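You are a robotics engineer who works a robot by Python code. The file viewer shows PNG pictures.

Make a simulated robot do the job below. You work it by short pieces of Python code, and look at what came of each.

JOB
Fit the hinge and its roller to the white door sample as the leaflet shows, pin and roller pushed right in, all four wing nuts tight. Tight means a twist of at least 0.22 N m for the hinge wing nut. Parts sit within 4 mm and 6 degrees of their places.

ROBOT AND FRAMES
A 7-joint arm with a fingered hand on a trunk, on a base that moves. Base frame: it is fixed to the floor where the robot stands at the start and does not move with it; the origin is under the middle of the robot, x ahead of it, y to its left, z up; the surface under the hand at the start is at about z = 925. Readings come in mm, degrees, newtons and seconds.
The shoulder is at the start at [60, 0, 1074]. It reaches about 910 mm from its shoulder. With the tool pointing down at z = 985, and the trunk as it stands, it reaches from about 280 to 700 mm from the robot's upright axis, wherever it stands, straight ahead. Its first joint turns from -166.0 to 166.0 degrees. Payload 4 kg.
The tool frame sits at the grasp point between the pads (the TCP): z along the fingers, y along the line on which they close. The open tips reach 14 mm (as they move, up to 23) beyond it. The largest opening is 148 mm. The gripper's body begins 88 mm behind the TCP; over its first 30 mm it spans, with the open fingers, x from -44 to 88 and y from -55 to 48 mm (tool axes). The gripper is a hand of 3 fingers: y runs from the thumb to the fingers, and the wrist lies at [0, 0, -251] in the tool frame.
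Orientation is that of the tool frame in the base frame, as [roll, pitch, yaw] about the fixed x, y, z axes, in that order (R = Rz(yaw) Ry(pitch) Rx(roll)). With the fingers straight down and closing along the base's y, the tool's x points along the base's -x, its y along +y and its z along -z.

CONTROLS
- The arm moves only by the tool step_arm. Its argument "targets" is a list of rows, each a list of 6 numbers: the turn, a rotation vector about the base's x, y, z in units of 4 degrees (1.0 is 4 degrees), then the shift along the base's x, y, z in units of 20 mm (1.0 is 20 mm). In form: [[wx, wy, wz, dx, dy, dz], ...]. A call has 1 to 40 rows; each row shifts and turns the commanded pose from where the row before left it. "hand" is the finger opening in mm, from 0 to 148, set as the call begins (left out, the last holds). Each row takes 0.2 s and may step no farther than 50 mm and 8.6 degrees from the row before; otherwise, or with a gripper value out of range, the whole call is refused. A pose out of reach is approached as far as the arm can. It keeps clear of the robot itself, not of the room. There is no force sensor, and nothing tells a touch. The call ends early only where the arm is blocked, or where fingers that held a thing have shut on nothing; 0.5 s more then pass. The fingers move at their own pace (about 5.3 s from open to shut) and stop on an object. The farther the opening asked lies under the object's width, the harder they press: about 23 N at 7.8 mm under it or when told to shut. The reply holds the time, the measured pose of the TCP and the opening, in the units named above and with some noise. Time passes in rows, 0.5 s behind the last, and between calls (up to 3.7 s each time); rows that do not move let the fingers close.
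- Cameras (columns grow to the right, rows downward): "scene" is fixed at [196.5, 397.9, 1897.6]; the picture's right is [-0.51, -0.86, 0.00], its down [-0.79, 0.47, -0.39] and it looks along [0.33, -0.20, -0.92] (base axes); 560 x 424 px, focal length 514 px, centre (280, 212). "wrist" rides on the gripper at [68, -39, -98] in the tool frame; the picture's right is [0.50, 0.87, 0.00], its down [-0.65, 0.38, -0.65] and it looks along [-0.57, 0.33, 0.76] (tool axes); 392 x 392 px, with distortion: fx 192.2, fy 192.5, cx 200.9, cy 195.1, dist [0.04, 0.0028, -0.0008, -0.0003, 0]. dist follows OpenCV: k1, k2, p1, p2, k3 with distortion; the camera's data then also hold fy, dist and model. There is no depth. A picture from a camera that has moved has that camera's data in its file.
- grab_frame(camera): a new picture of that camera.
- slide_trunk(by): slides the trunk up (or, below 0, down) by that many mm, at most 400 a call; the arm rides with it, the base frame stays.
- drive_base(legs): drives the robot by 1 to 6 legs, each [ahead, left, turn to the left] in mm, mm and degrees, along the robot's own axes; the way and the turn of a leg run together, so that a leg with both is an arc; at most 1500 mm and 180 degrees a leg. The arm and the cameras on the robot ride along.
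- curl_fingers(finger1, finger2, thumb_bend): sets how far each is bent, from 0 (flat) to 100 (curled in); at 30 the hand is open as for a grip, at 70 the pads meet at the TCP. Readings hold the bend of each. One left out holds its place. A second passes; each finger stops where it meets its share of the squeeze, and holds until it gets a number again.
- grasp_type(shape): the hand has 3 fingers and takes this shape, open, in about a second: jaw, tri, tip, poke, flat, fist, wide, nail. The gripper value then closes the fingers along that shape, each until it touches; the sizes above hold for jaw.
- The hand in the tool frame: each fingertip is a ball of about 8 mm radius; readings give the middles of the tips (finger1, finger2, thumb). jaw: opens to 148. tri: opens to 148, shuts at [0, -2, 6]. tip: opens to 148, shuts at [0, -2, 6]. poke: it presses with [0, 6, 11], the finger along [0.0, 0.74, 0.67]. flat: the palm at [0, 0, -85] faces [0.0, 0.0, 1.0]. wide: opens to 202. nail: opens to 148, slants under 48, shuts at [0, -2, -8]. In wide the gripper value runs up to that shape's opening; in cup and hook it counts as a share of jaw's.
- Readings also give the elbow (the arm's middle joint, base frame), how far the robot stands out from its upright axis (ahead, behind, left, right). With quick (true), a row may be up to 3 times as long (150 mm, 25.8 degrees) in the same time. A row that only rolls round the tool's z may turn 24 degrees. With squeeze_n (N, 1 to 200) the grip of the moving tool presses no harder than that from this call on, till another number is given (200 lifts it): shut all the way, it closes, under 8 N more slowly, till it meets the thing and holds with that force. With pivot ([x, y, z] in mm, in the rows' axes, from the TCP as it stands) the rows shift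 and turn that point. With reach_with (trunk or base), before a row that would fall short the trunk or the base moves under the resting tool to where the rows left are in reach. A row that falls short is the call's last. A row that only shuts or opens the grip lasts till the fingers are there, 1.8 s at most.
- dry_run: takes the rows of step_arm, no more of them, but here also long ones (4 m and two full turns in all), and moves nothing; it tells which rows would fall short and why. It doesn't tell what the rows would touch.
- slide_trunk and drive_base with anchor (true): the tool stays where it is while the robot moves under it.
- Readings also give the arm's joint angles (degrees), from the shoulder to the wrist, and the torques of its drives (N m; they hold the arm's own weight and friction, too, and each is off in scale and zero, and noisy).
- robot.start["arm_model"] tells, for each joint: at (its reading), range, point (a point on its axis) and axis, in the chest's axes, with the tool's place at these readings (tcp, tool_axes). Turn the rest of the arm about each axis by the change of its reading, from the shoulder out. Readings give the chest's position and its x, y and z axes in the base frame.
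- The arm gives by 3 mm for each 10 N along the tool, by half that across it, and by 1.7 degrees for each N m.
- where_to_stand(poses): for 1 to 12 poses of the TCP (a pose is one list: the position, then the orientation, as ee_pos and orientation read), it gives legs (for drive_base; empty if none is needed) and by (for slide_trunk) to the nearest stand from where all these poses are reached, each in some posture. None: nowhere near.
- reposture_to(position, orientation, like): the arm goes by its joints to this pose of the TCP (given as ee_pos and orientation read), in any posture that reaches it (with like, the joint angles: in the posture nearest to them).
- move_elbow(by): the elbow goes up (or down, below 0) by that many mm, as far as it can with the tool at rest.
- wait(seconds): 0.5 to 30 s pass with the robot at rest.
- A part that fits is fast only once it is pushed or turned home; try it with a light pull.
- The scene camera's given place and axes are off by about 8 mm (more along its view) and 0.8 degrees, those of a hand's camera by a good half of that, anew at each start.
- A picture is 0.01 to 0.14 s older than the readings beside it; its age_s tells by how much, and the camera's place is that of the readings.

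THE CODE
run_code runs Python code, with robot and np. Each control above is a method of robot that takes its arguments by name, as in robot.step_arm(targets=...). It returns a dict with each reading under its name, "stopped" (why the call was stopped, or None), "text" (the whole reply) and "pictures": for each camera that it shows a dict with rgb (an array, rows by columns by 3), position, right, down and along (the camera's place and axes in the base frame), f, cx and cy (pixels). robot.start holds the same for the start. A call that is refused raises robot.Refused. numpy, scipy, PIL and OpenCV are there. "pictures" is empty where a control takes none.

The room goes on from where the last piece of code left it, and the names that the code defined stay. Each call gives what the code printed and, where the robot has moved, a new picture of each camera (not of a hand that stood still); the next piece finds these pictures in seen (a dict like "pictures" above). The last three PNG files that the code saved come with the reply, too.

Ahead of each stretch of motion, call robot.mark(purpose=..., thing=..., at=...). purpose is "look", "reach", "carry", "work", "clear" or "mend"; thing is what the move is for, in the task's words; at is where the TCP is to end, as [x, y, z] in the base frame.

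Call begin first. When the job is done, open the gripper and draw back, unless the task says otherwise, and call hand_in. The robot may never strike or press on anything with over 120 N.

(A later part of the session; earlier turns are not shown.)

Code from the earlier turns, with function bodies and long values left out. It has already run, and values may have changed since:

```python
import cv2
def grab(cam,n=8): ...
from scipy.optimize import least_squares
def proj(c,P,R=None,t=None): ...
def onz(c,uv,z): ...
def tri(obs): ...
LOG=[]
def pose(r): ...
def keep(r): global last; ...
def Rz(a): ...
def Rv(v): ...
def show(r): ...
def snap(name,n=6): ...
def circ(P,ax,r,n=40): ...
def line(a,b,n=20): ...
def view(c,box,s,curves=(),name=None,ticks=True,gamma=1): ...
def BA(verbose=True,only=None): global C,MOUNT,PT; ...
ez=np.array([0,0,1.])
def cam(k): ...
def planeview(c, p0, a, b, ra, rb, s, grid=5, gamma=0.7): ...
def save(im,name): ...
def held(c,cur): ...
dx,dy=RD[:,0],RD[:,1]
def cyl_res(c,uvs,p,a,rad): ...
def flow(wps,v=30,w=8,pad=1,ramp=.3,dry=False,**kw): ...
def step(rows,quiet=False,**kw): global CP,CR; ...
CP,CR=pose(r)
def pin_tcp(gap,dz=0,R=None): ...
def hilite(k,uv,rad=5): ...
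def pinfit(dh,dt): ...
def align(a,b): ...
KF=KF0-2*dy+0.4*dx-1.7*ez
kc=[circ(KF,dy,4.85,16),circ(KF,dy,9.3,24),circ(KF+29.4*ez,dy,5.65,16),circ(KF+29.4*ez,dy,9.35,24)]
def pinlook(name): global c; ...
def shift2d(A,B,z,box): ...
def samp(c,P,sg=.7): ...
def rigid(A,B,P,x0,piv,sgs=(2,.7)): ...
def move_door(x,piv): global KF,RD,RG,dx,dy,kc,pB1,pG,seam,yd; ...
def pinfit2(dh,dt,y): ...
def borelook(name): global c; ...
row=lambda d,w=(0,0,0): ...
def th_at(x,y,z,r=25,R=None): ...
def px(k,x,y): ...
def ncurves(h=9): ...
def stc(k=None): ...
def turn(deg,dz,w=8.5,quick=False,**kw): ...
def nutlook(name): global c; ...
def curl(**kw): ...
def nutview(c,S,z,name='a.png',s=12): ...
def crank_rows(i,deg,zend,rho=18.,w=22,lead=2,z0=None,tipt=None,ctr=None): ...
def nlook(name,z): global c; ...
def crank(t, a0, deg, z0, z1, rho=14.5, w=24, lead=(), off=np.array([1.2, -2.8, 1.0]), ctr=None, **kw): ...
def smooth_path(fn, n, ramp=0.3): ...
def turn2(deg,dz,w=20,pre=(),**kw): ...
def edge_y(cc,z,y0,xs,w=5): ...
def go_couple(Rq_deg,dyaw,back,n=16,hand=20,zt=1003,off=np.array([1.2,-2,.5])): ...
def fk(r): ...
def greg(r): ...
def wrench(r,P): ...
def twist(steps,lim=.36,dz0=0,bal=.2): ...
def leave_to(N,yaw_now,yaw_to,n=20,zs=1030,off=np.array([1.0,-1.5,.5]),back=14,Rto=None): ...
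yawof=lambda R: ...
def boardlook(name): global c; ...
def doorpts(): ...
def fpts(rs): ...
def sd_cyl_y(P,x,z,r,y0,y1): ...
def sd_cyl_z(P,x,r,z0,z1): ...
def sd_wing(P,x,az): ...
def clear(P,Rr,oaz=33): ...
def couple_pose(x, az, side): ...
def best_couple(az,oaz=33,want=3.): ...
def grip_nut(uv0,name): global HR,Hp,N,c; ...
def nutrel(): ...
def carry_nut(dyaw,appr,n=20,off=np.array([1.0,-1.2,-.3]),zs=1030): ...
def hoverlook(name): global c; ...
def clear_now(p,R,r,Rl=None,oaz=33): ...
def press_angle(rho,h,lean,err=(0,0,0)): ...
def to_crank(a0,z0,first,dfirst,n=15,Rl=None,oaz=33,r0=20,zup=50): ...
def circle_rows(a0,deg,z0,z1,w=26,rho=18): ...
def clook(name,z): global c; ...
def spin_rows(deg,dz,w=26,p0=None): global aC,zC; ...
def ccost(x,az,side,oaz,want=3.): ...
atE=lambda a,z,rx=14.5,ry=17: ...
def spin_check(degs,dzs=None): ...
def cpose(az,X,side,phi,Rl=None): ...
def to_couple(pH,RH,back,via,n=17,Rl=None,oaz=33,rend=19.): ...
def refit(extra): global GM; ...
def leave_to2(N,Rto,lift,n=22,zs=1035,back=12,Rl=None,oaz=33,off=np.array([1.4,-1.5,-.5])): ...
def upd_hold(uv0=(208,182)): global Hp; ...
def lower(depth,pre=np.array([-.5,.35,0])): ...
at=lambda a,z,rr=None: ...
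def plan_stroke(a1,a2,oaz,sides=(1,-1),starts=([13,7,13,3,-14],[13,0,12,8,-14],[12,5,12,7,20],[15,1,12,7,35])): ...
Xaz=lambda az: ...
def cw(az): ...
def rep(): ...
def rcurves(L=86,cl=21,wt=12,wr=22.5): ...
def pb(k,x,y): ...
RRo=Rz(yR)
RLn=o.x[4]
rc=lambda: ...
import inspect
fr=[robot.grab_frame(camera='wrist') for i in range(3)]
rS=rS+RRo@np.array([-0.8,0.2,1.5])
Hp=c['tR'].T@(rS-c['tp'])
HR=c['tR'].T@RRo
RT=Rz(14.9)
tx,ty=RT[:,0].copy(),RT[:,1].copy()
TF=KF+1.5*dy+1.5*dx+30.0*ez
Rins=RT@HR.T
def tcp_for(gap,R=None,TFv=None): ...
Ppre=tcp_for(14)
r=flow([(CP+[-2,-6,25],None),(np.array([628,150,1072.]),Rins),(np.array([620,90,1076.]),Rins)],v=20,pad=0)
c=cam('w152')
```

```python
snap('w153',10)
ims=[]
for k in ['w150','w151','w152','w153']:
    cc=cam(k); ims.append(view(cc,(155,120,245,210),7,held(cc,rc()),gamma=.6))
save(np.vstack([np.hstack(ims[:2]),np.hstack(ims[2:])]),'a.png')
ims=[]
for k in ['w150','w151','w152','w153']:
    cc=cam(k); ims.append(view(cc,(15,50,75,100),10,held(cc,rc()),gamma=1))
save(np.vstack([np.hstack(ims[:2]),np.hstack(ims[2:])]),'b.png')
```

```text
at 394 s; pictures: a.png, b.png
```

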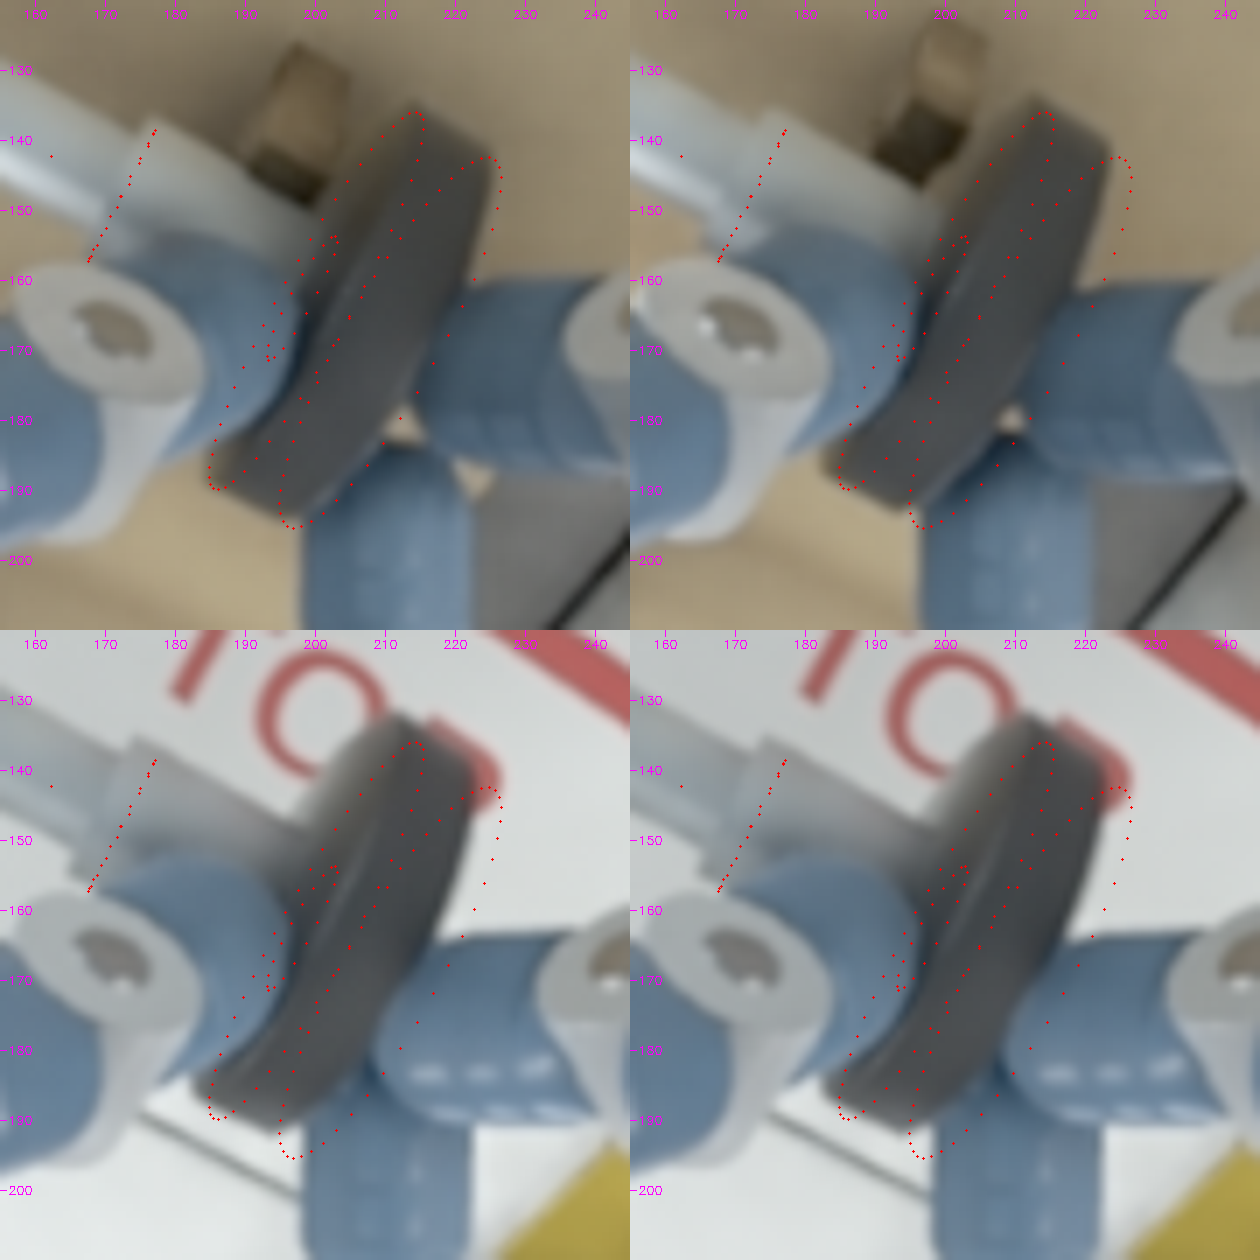

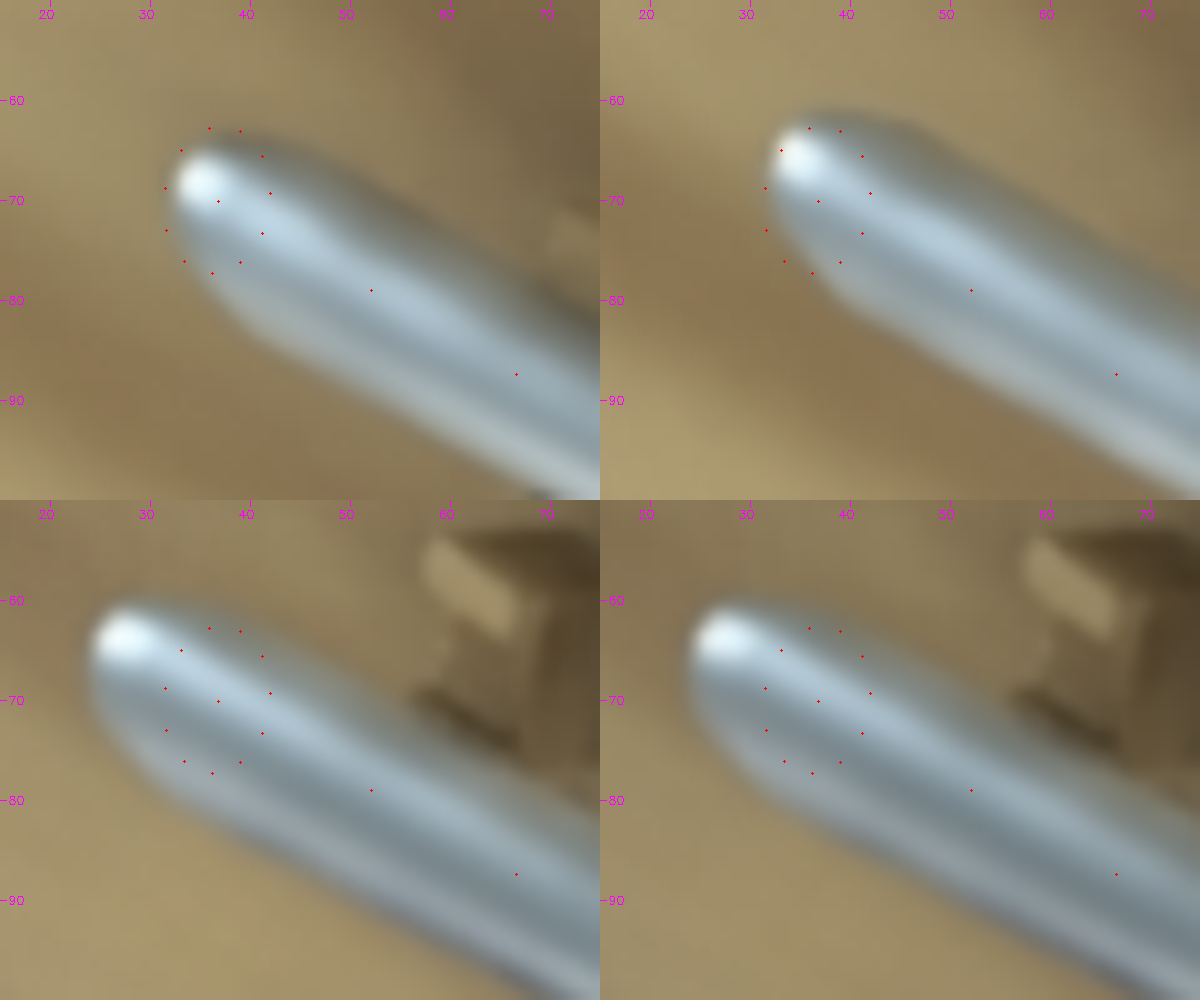

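```python
p0,R0=pose(last)
r=keep(robot.drive_base(legs=[[-20,-205,0]])); show(r); print(r['robot x, y, heading'])
snap('w154',10); c=cam('w154')
CP=CP+(c['tp']-cam('w153')['tp'])
view(c,(0,0,392,392),2.5,held(c,rc())+kc,name='a.png',gamma=.7);
```

```text
t 395.9 stop None | pos [ 601.1 -115.1 1072.3] err [ -18.9 -205.1   -3.7] rerr [ 0.09  0.45 -0.34] | gap 18.2 bend [71.0, 71.0, 64.0] 
   tips [[6.2, 6.1, 1.7], [-5.9, 6.4, 2.3], [-0.2, -18.1, 5.9]] 
   q [-10.9, 50.1, -61.5, 55.6, 46.2, 98.6, 40.0] tq [-0.29, -24.44, -3.77, -5.19, 0.14, 0.08, -0.05]
[4.1, 9.2, 0.3]
at 396 s; pictures: scene, wrist, a.png
```

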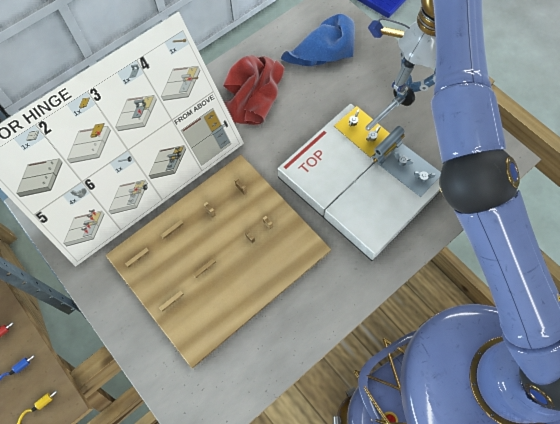

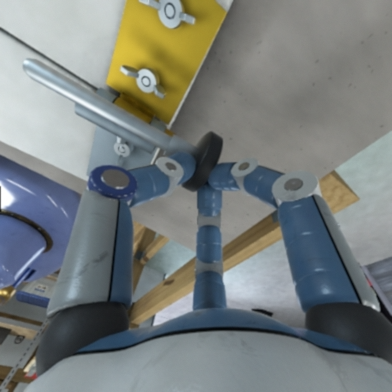

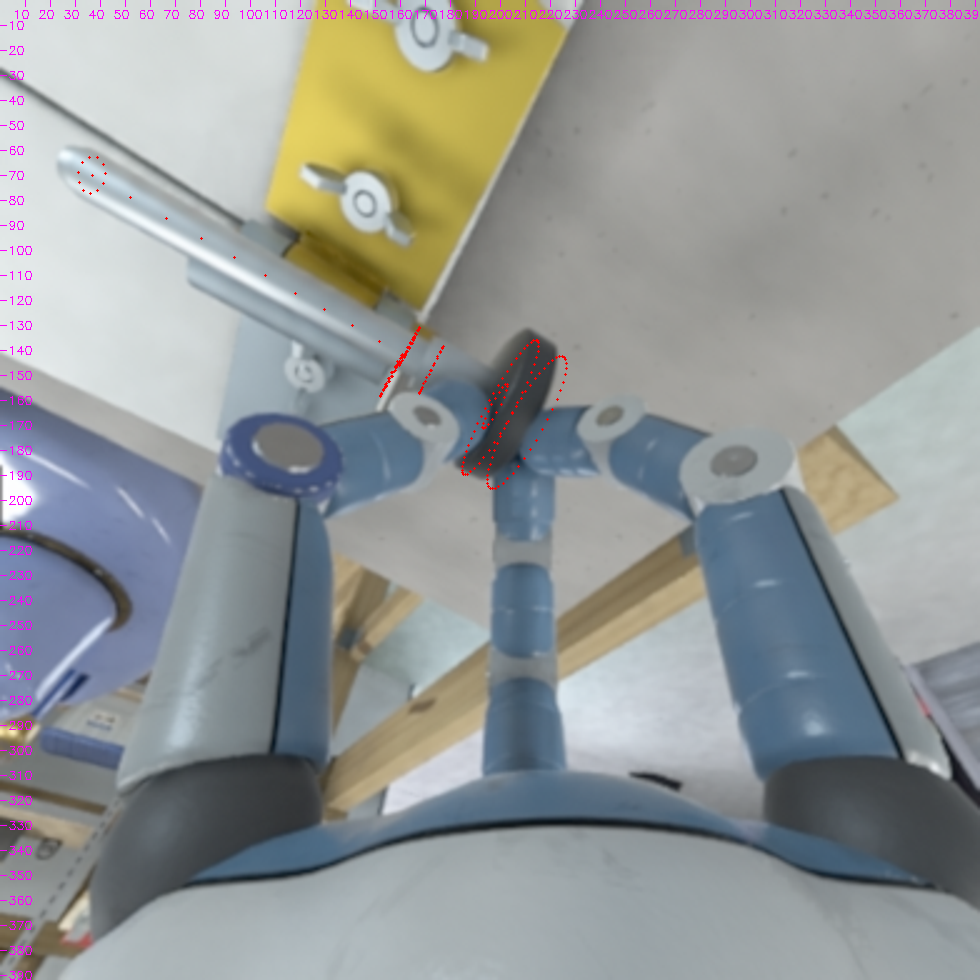

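```python
s=grab('scene',12); cs3=dict(C['s']); cs3['rgb']=s['rgb']; C['s3']=cs3
view(cs3,(345,70,435,175),10,held(c,rc())+kc,name='c.png',gamma=.8)
ims=[]
for k in ['w149','w153','w154']:
    cc=cam(k); ims.append(view(cc,(15,50,125,125),10,gamma=1.2))
save(np.vstack(ims[1:]),'a.png')
view(cam('w154'),(135,110,235,200),12,name='b.png',gamma=1);
```

```text
at 396 s; pictures: c.png, a.png, b.png
```

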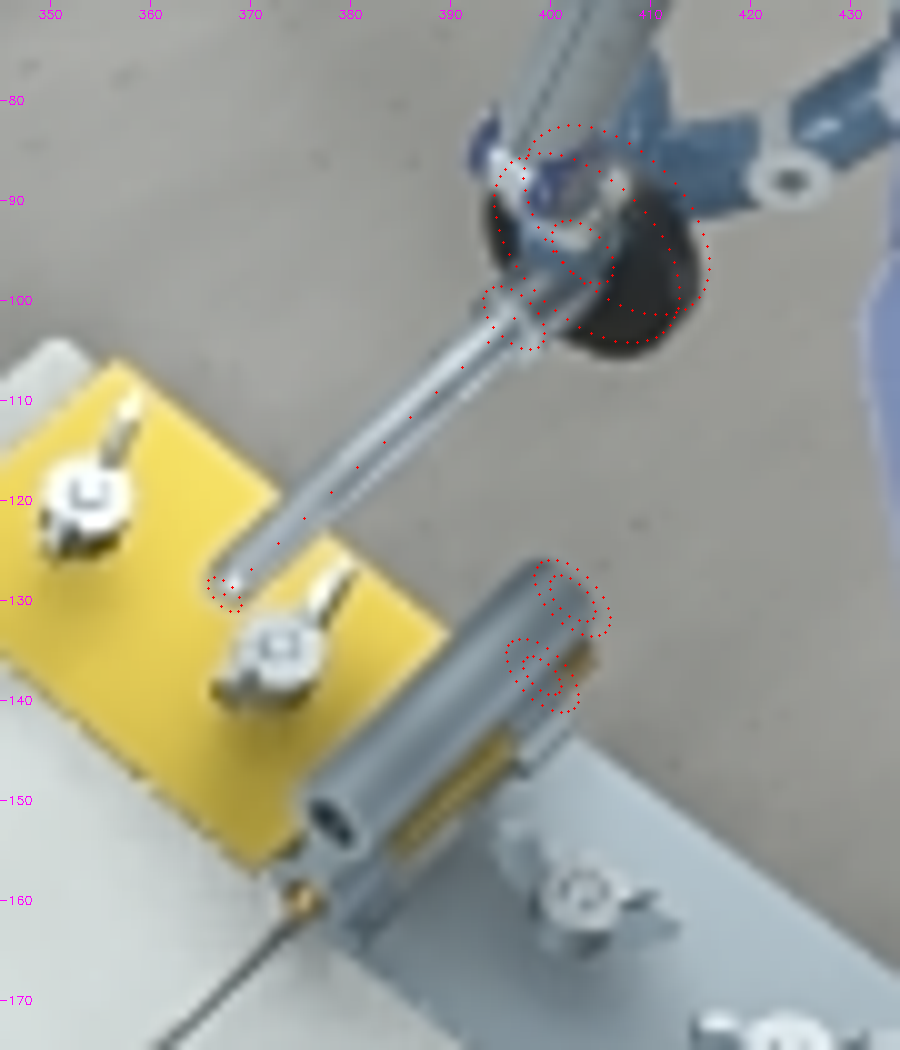

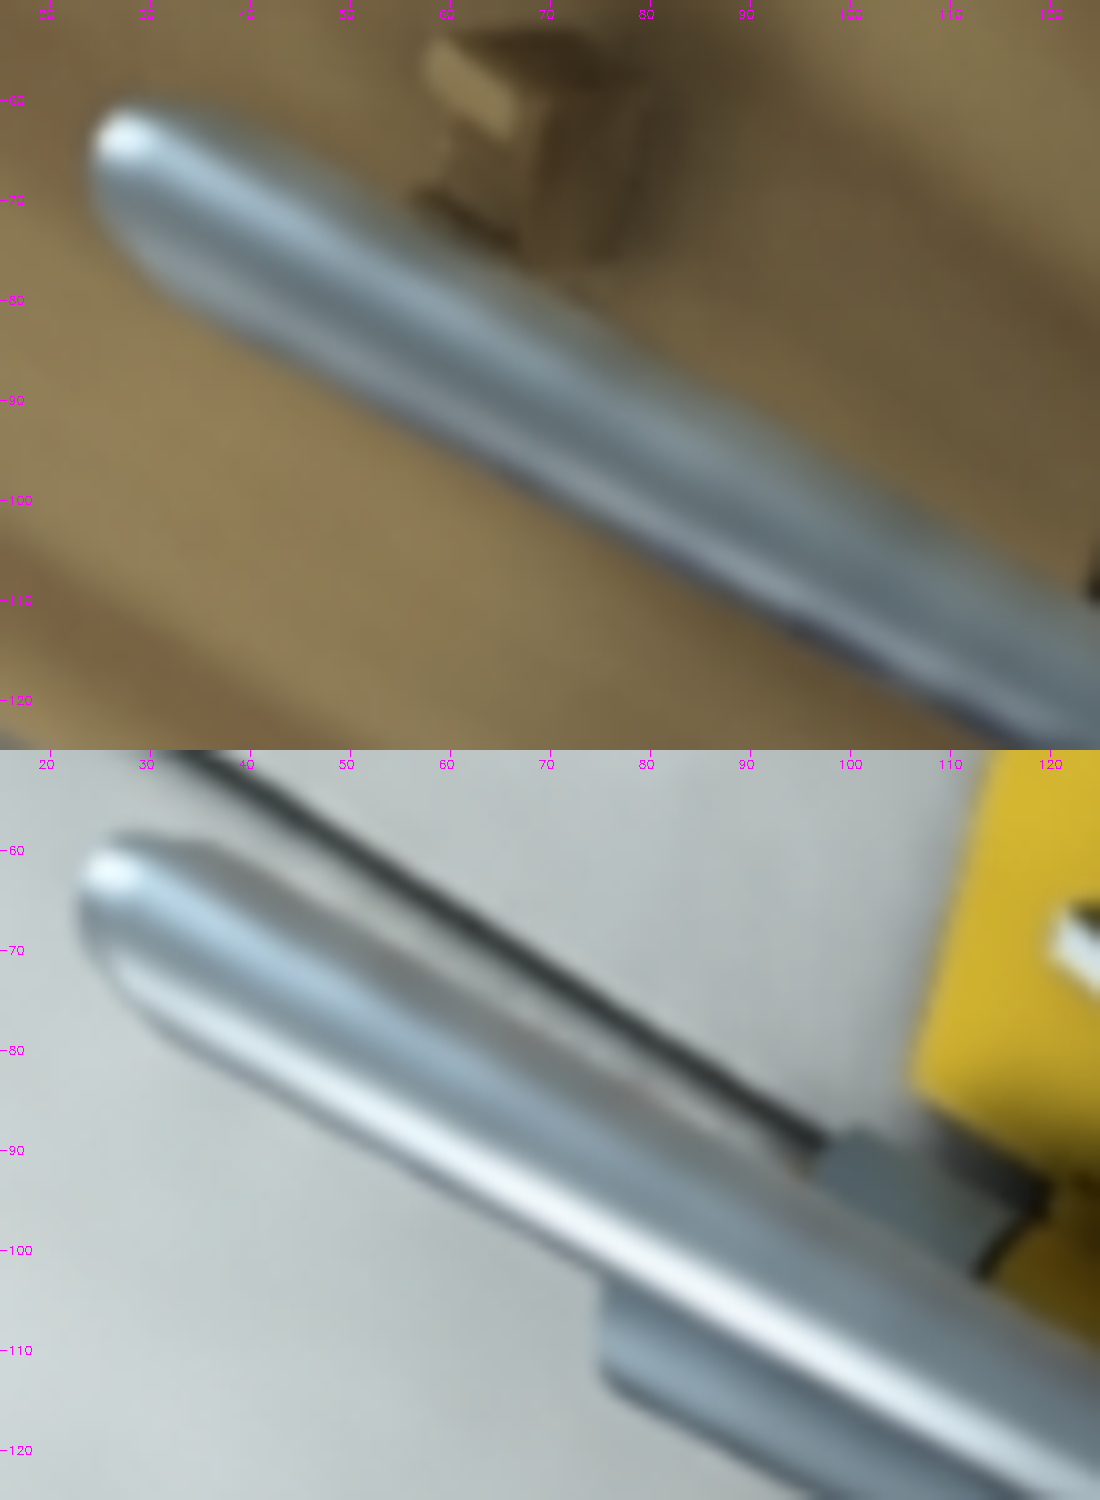

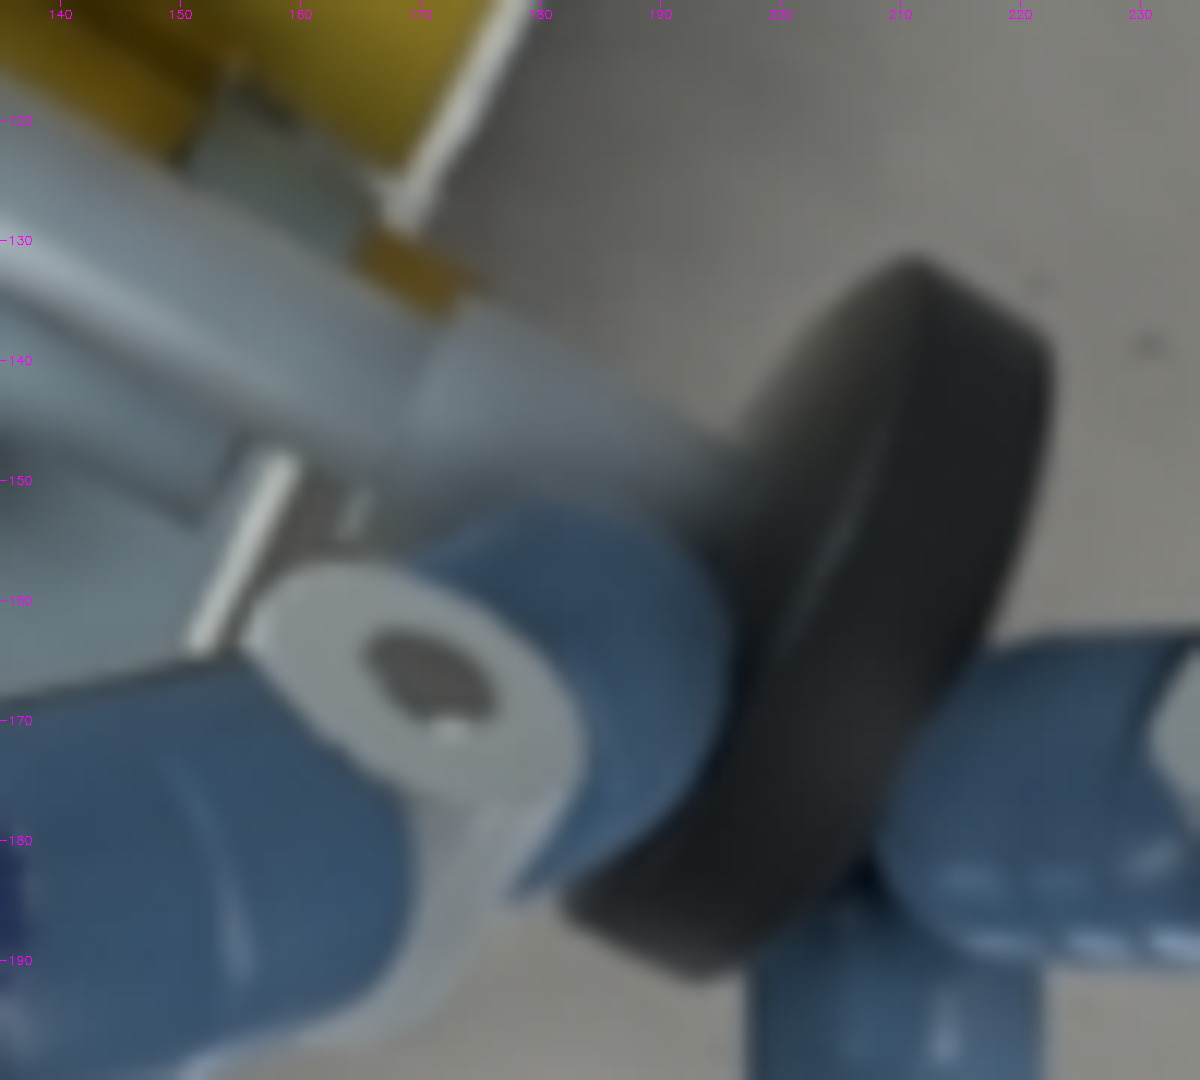

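```python
RO={'w154':dict(sh=[(36.5,59.5),(75,81.8),(105,98.5),(135,116.5),(149.2,124.2),(164.2,132.1),(171.7,136.8),(32.5,79),(55,91.5),(75,103),(115,124.5),(135,134.8),(159.2,147.5)],
 tip=[(22.8,66.5),(23.5,61),(26,58.5),(24,70.5)],wi=[(211.2,131.1),(203.3,137.9),(197.5,145.8),(181.7,185.8)],wo=[(222.1,137.9),(222.7,145.8),(219.2,159.2),(193.3,191.8)],co=[(174,134.8),(163.8,154.6)]),
'w150':dict(sh=[(47,64.6),(65,74.8),(42,84.6),(65,97.2),(130,114.4),(173.8,138.8),(130,134),(168.1,154.4)],tip=[(32,71.5),(32.8,66.5),(35.5,63.8),(33.5,76)],wi=[(214.4,134.4),(184.7,188.3)],wo=[(225.4,142.1),(223.6,152.9),(196.4,193.9)],co=[(176.9,136.9)])}
ims=[view(cam('w148'),(50,50,110,100),10,gamma=1),view(cam('w149'),(15,50,75,100),10,gamma=1)]
save(np.hstack(ims),'a.png')
```

```text
at 396 s; pictures: a.png
```

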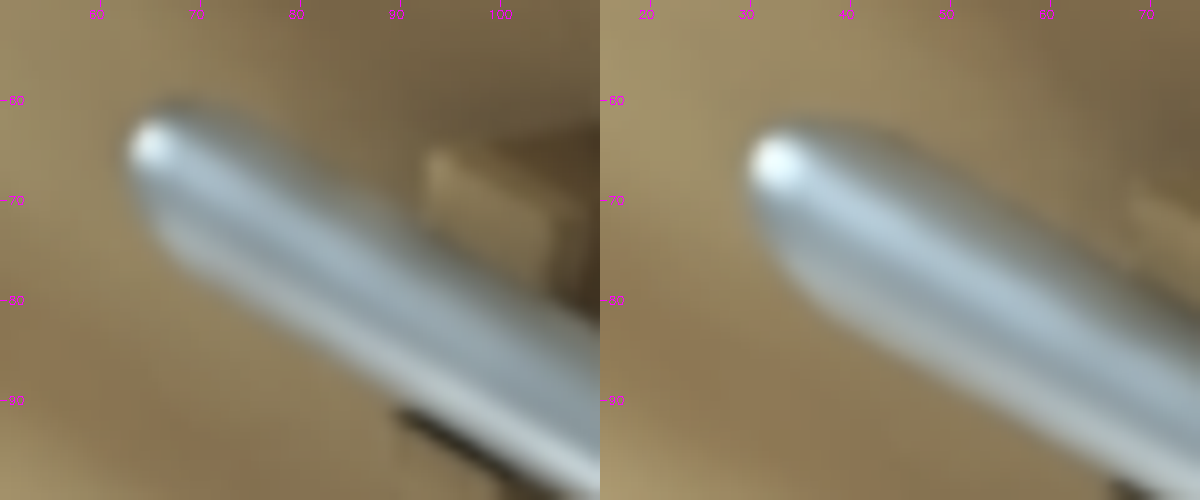

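```python
def axv(yaw,pit): 
    a,b=np.radians([yaw,pit]); return np.array([-np.sin(a)*np.cos(b),np.cos(a)*np.cos(b),np.sin(b)])
def roll_res(c,o,p,a,D):
    L,rt,rs,wi,wo,wr,rco=D; out=[]
    if 'sh' in o: out+=list(cyl_res(c,o['sh'],p,a,rs)/.2)
    for k,t,rad in (('tip',L,rt),('wi',wi,wr),('wo',wo,wr),('co',0,rco)):
        if k in o:
            cu=proj(c,circ(p+t*a,a,rad,1500))
            for uv in o[k]:
                d=cu-uv; i=np.argmin((d**2).sum(1)); out+=list(d[i]/.35)
    return np.array(out)
c0,c1=cam('w150'),cam('w154')
def rimsd(c,uvs,p,a,rad):
    cu=proj(c,circ(p,a,rad,240)).astype(np.float32)
    return np.array([cv2.pointPolygonTest(cu*100,(float(u*100),float(v*100)),True)/100 for u,v in uvs])
def roll_res(c,o,p,a,D):
    L,rt,rs,wi,wo,wr,rco=D; out=[]
    if 'sh' in o: out+=list(cyl_res(c,o['sh'],p,a,rs)/.2)
    for k,t,rad in (('tip',L,rt),('wi',wi,wr),('wo',wo,wr),('co',0,rco)):
        if k in o: out+=list(rimsd(c,o[k],p+t*a,a,rad)/.35)
    return np.array(out)
def numjac(f,h=.02):
    return lambda x:np.array([(f(x+h*e)-f(x-h*e))/(2*h) for e in np.eye(len(x))]).T
def f(x):
    D=x[10:]
    return np.r_[roll_res(c0,RO['w150'],x[:3],axv(*x[3:5]),D),roll_res(c1,RO['w154'],x[5:8],axv(*x[8:10]),D),(x[2]-967.3)/1,x[4]/.3,(D[0]-85.6)/1.5,(D[5]-22)/1]
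x0=np.r_[rS,9.3,0,c1['tp']+c1['tR']@Hp+[0,1.5,-2],14.9,3,85.6,3.5,5,-21,-30,22,7.3]
o=least_squares(f,x0,jac=numjac(f),loss='soft_l1'); x=o.x
print(x); print(np.sqrt(np.diag(np.linalg.inv(o.jac.T@o.jac)))); print(o.fun.round(1))
RDm=x[10:].copy()
```

```text
[ 640.83  255.03  967.27    9.71    0.06  593.76  -81.99 1053.12   14.23    2.67   84.77    3.73    5.46  -20.91  -30.09   22.19   17.75]
[ 0.52  0.37  0.93  0.22  0.3   0.61  0.57  1.19  0.46  0.82  0.75  0.26  0.08  0.53  0.53  0.27 14.53]
[ 1.1  2.1  0.8  0.3 -2.   0.7  2.9  1.5  0.6 -0.1 -0.1 -0.3 -1.2  1.2  0.  -0.3  1.  -0.1 -1.8 -1.6  0.1 -1.9 -0.7  1.2 -0.  -1.1 -0.6  1.   0.5
 -0.9 -1.9  0.8 -0.5 -0.3  0.4 -0.2  0.6 -0.4 -0.3 -0.   1.  -1.5 -0.1  0.7 -0.6 -0.   0.2 -0.6  0.2]
at 396 s; pictures: none, as the robot has not moved
```

```python
def strip(c,p,a,ra=(-35,92),rb=(-12,12),s=10,gamma=1,grid=5):
    n=np.cross(a,c['position']-p); n/=np.linalg.norm(n)
    if n[0]<0: n=-n
    return planeview(c,p,a,n,ra,rb,s,grid,gamma)
c8=cam('w148')
ims=[strip(c8,x[:3],axv(*x[3:5])),strip(c0,x[:3],axv(*x[3:5])),strip(c1,x[5:8],axv(*x[8:10])),strip(cs3,x[5:8],axv(*x[8:10])),strip(C['s'],x[:3],axv(*x[3:5]))]
save(np.vstack(ims),'a.png')
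```

```text
at 396 s; pictures: a.png
```

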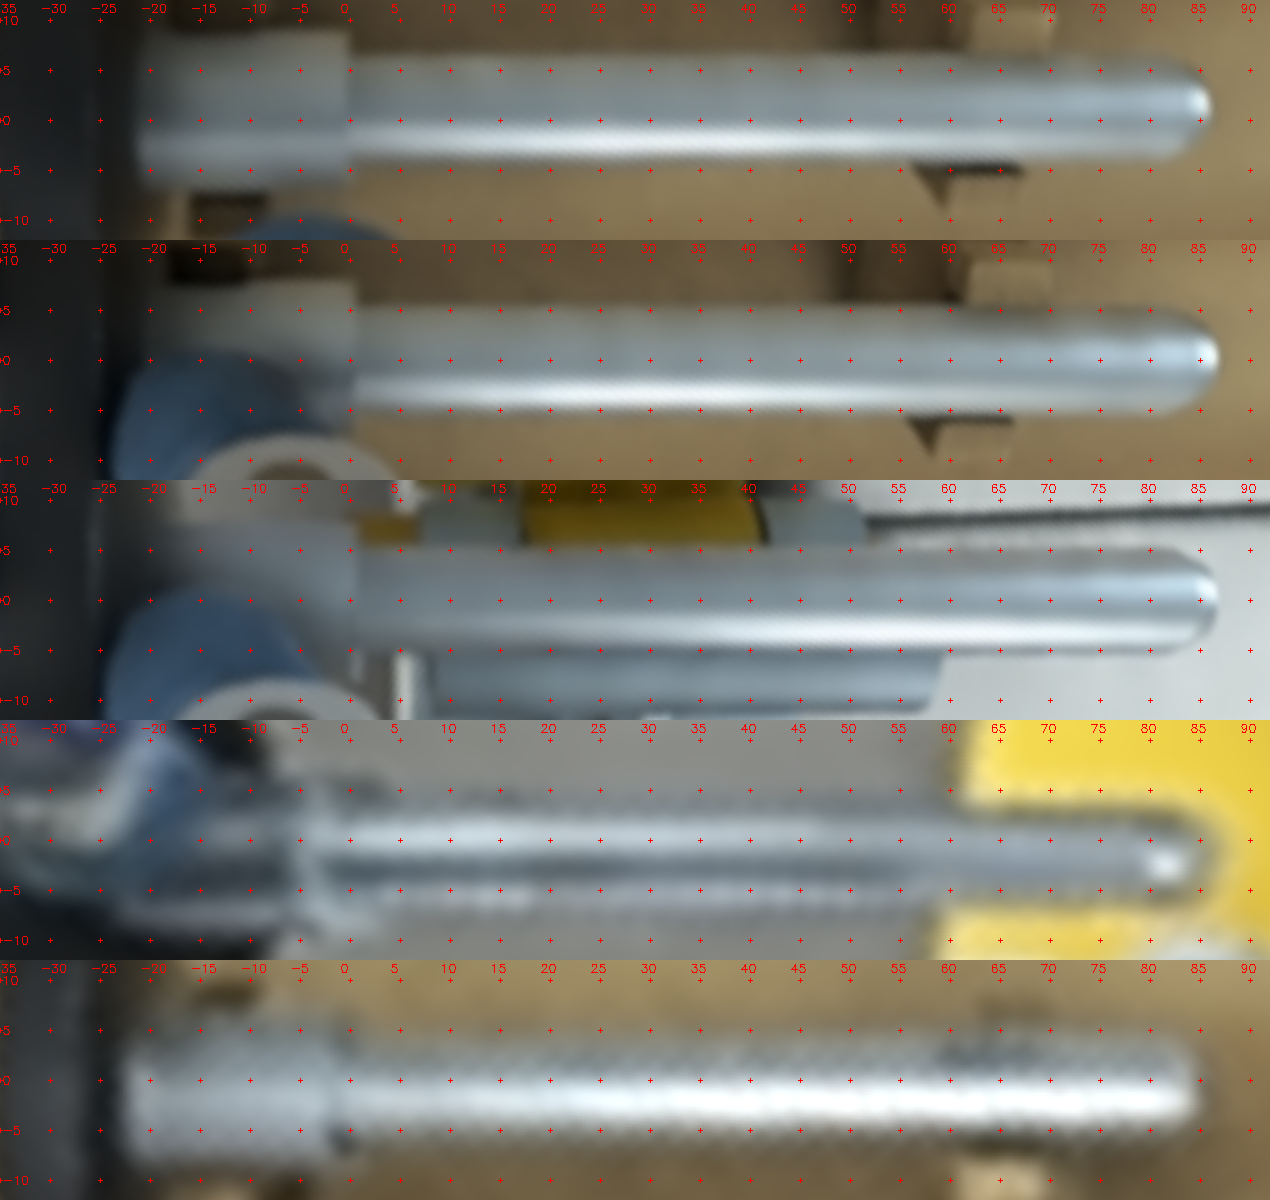

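```python
def frame_of(yaw,pit): return Rz(yaw)@Rv([pit,0,0])
RLn=84.8
Hp=c1['tR'].T@(x[5:8]-c1['tp']); HR0=HR.copy()
a_t=c1['tR'].T@axv(*x[8:10]); HR=align(HR0[:,1],a_t)@HR0
Y_=[0,1,0]
rc=lambda:[circ([0,RLn,0],Y_,3.7,16),circ([0,RLn-4,0],Y_,5.45,24),circ([0,0.6,0],Y_,8.1,20),circ([0,-20.9,0],Y_,22.2,48),circ([0,-30.1,0],Y_,22.2,48),line([0,0,0],[0,RLn,0],12)]
Rins=RT@HR.T
TF=TF+[1.5,-1.3,0]
off=np.array([0.3,-0.5,-2.5])
Ppre=tcp_for(9)-off; print(Ppre,CP)
robot.mark(purpose='carry',thing='roller',at=[float(v) for v in Ppre])
wps=[(tcp_for(-12)-off+[8,0,32],Rins),(tcp_for(13)-off+[1,0,9],Rins),(Ppre,Rins)]
rows=flow(wps,v=16,dry=True)
```

```text
[ 589.42 -203.34 1029.94] [ 600.75 -114.01 1075.88]
11 every row is in reach
fingertips at the last pose, as now bent (base frame): [[597.0, -210.0, 1025.0], [585.0, -213.0, 1025.0], [585.0, -188.0, 1023.0]]
at 396 s; pictures: scene, wrist
```

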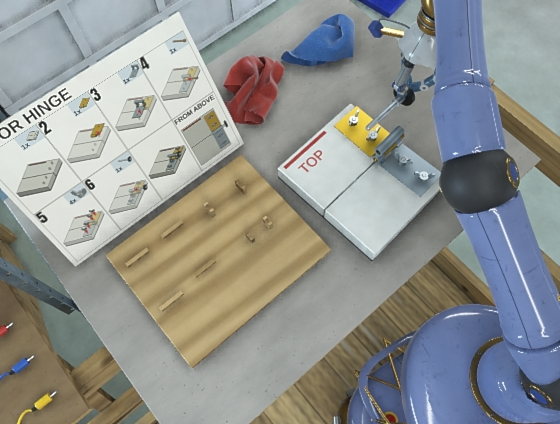

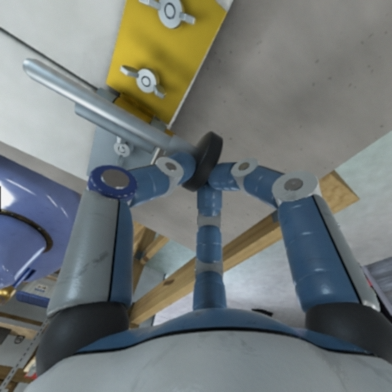

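```python
r=flow(wps,v=16)
snap('w155',12); c=cam('w155')
s=grab('scene',12); cs3=dict(C['s']); cs3['rgb']=s['rgb']; C['s4']=cs3
tube=lambda TFv=None:[circ(TF,ty,6,16),circ(TF,ty,9.35,24),circ(TF+68.6*ty,ty,9.35,24)]
view(c,(0,20,110,120),11,held(c,rc())+tube()[:2],name='a.png',gamma=.8)
view(cs3,(365,75,455,175),10,held(c,rc())+tube(),name='b.png',gamma=.8);print(wrench(r,c['tp']))
```

```text
t 398.4 stop None | pos [ 590.2 -205.2 1029. ] err [ 0.78 -1.86 -0.94] rerr [-0.32  0.43 -0.28] | gap 18.2 bend [71.0, 71.0, 64.0] 
   tips [[6.5, 6.9, 2.1], [-7.2, 6.1, 2.8], [-0.2, -18.1, 5.9]] 
   q [-2.6, 53.3, -59.3, 57.6, 44.9, 91.9, 31.0] tq [-0.18, -25.24, -3.97, -5.6, 0.08, 0.13, -0.04]
[-0.47  0.09  2.13 -0.01]
at 398 s; pictures: scene, wrist, a.png, b.png
```

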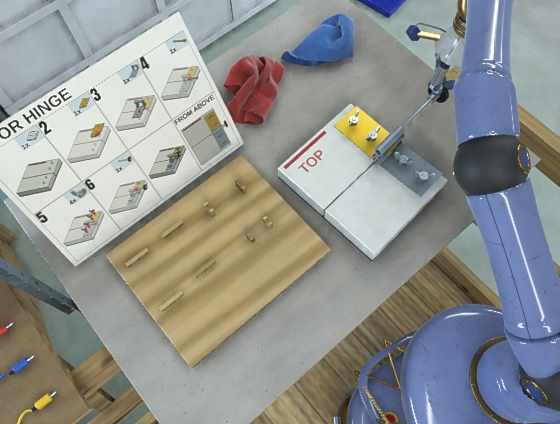

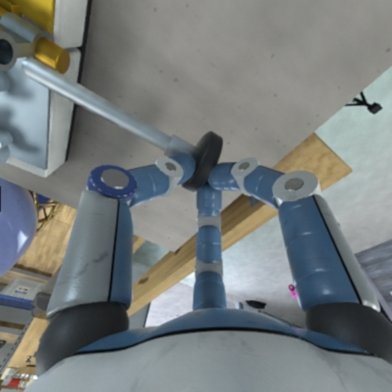

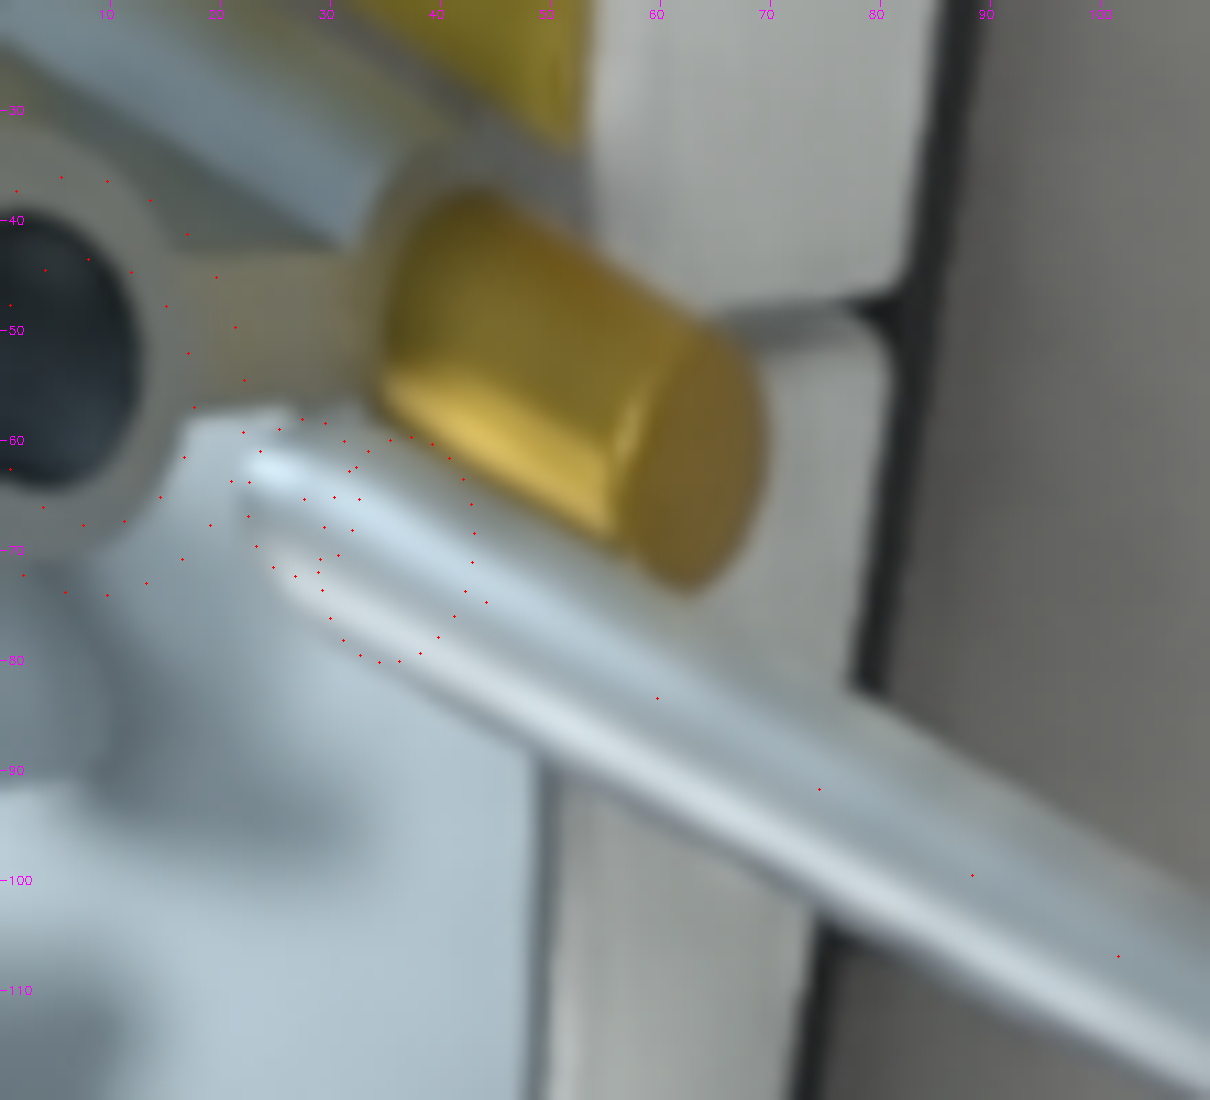

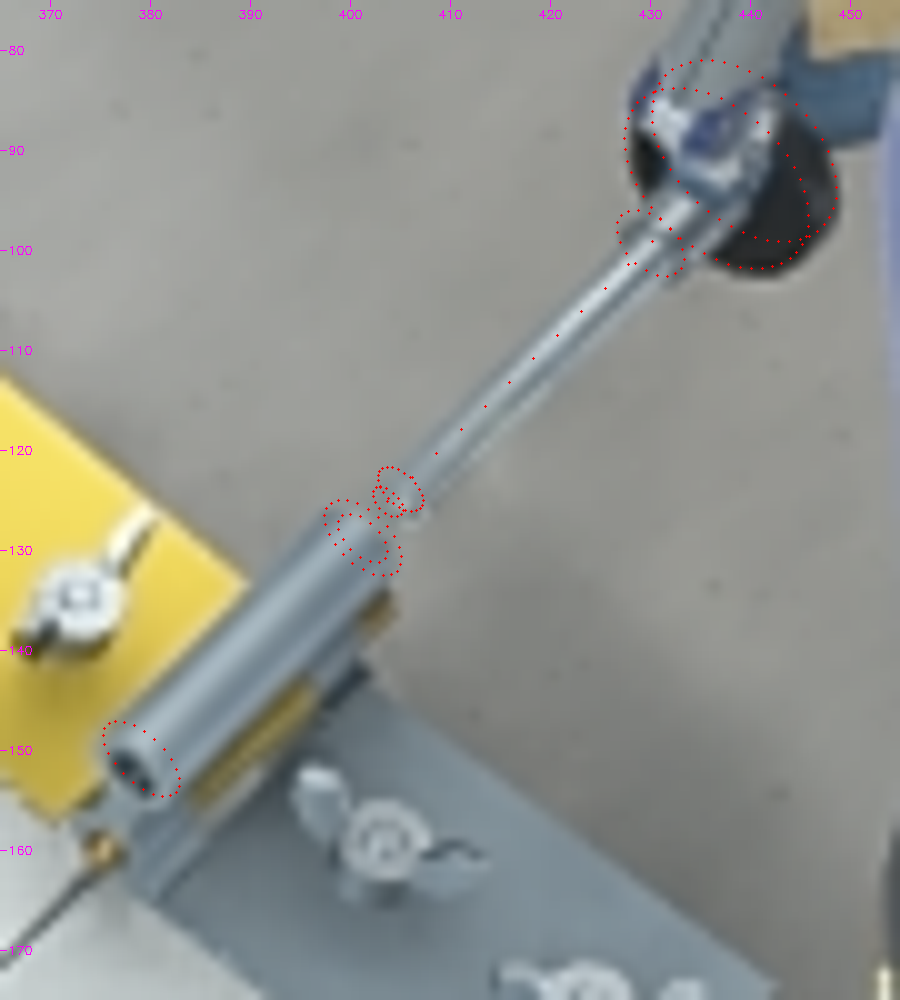

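```python
c4=cam('w154')
view(c4,(140,105,190,165),16,name='b.png',gamma=.8)
print('tip',held(c,[np.array([[0,RLn,0],[0,0,0]])]),'TF',TF,'KF',KF)
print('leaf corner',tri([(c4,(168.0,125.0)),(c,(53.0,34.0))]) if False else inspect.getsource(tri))
ims=[planeview(c,TF+d*ty,tx,ez,(-20,20),(-45,15),12) for d in (1.6,4)]
save(np.hstack(ims),'a.png')
```

```text
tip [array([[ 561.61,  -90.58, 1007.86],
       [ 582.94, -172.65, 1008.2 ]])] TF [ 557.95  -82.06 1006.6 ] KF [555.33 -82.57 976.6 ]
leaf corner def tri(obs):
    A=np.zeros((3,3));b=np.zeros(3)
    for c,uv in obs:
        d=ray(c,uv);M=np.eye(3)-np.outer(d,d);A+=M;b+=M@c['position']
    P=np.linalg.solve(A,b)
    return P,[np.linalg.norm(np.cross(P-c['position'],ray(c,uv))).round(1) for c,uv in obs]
at 398 s; pictures: b.png, a.png
```

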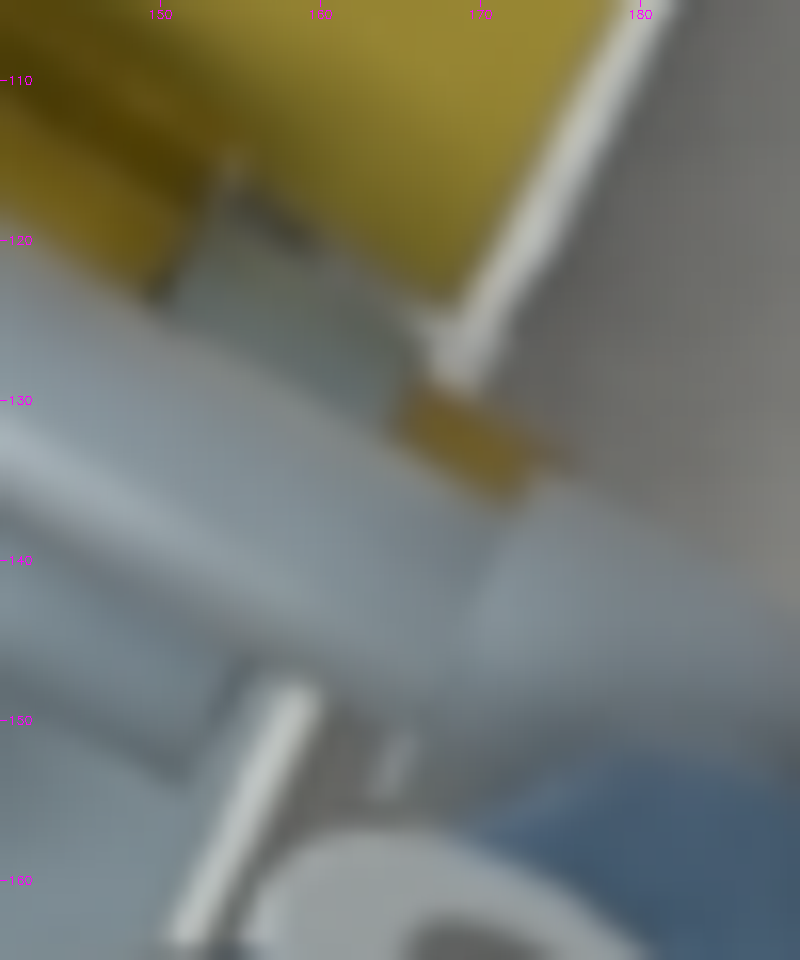

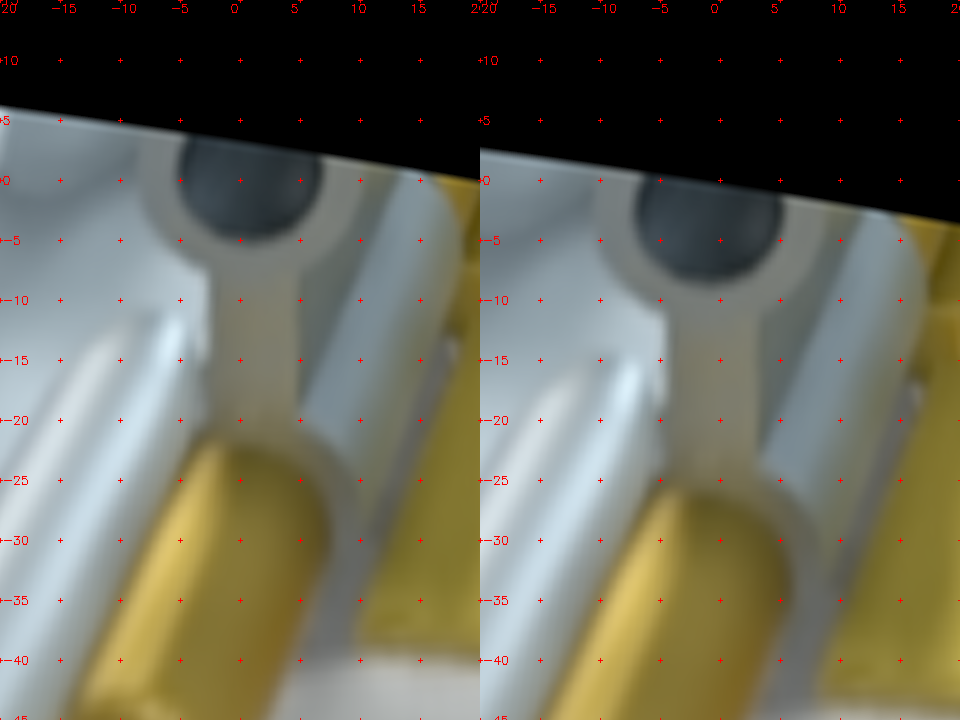

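```python
print(tri([(c4,(168.2,125.2)),(c,(53.0,34.0))]))
for uv,z in (((166.8,126.5),981),((164,131.5),986),((152.2,154.3),1011),((156,147.5),1016)): print('face y',(onz(c4,uv,z)-TF)@RT)
TF=TF+1.6*ty+.9*tx+1.0*ez
tp_,sh_=held(c,[np.array([[0,RLn,0],[0,0,0]])])[0]; print((tp_-TF)@RT,(sh_-TF)@RT)
ims=[strip(cs3,TF,ty,(-125,80),(-24,24),6,grid=10),strip(c4,TF,ty,(-125,80),(-24,24),6,grid=10),strip(c,TF,ty,(-125,80),(-24,24),6,grid=10)]
save(np.vstack(ims),'a.png')
ims=[strip(cs3,TF,ty,(-40,80),(-15,15),11,grid=5),strip(c4,TF,ty,(-40,80),(-15,15),11,grid=5)]
save(np.vstack(ims),'b.png')
```

```text
(array([565.74, -77.35, 965.54]), [np.float64(0.0), np.float64(0.0)])
face y [ 13.43   2.33 -25.6 ]
face y [  9.37   2.47 -20.6 ]
face y [-5.89  1.98  4.4 ]
face y [5.76 1.03 9.4 ]
[  0.45 -10.77   0.26] [ -0.04 -95.57   0.6 ]
at 398 s; pictures: a.png, b.png
```

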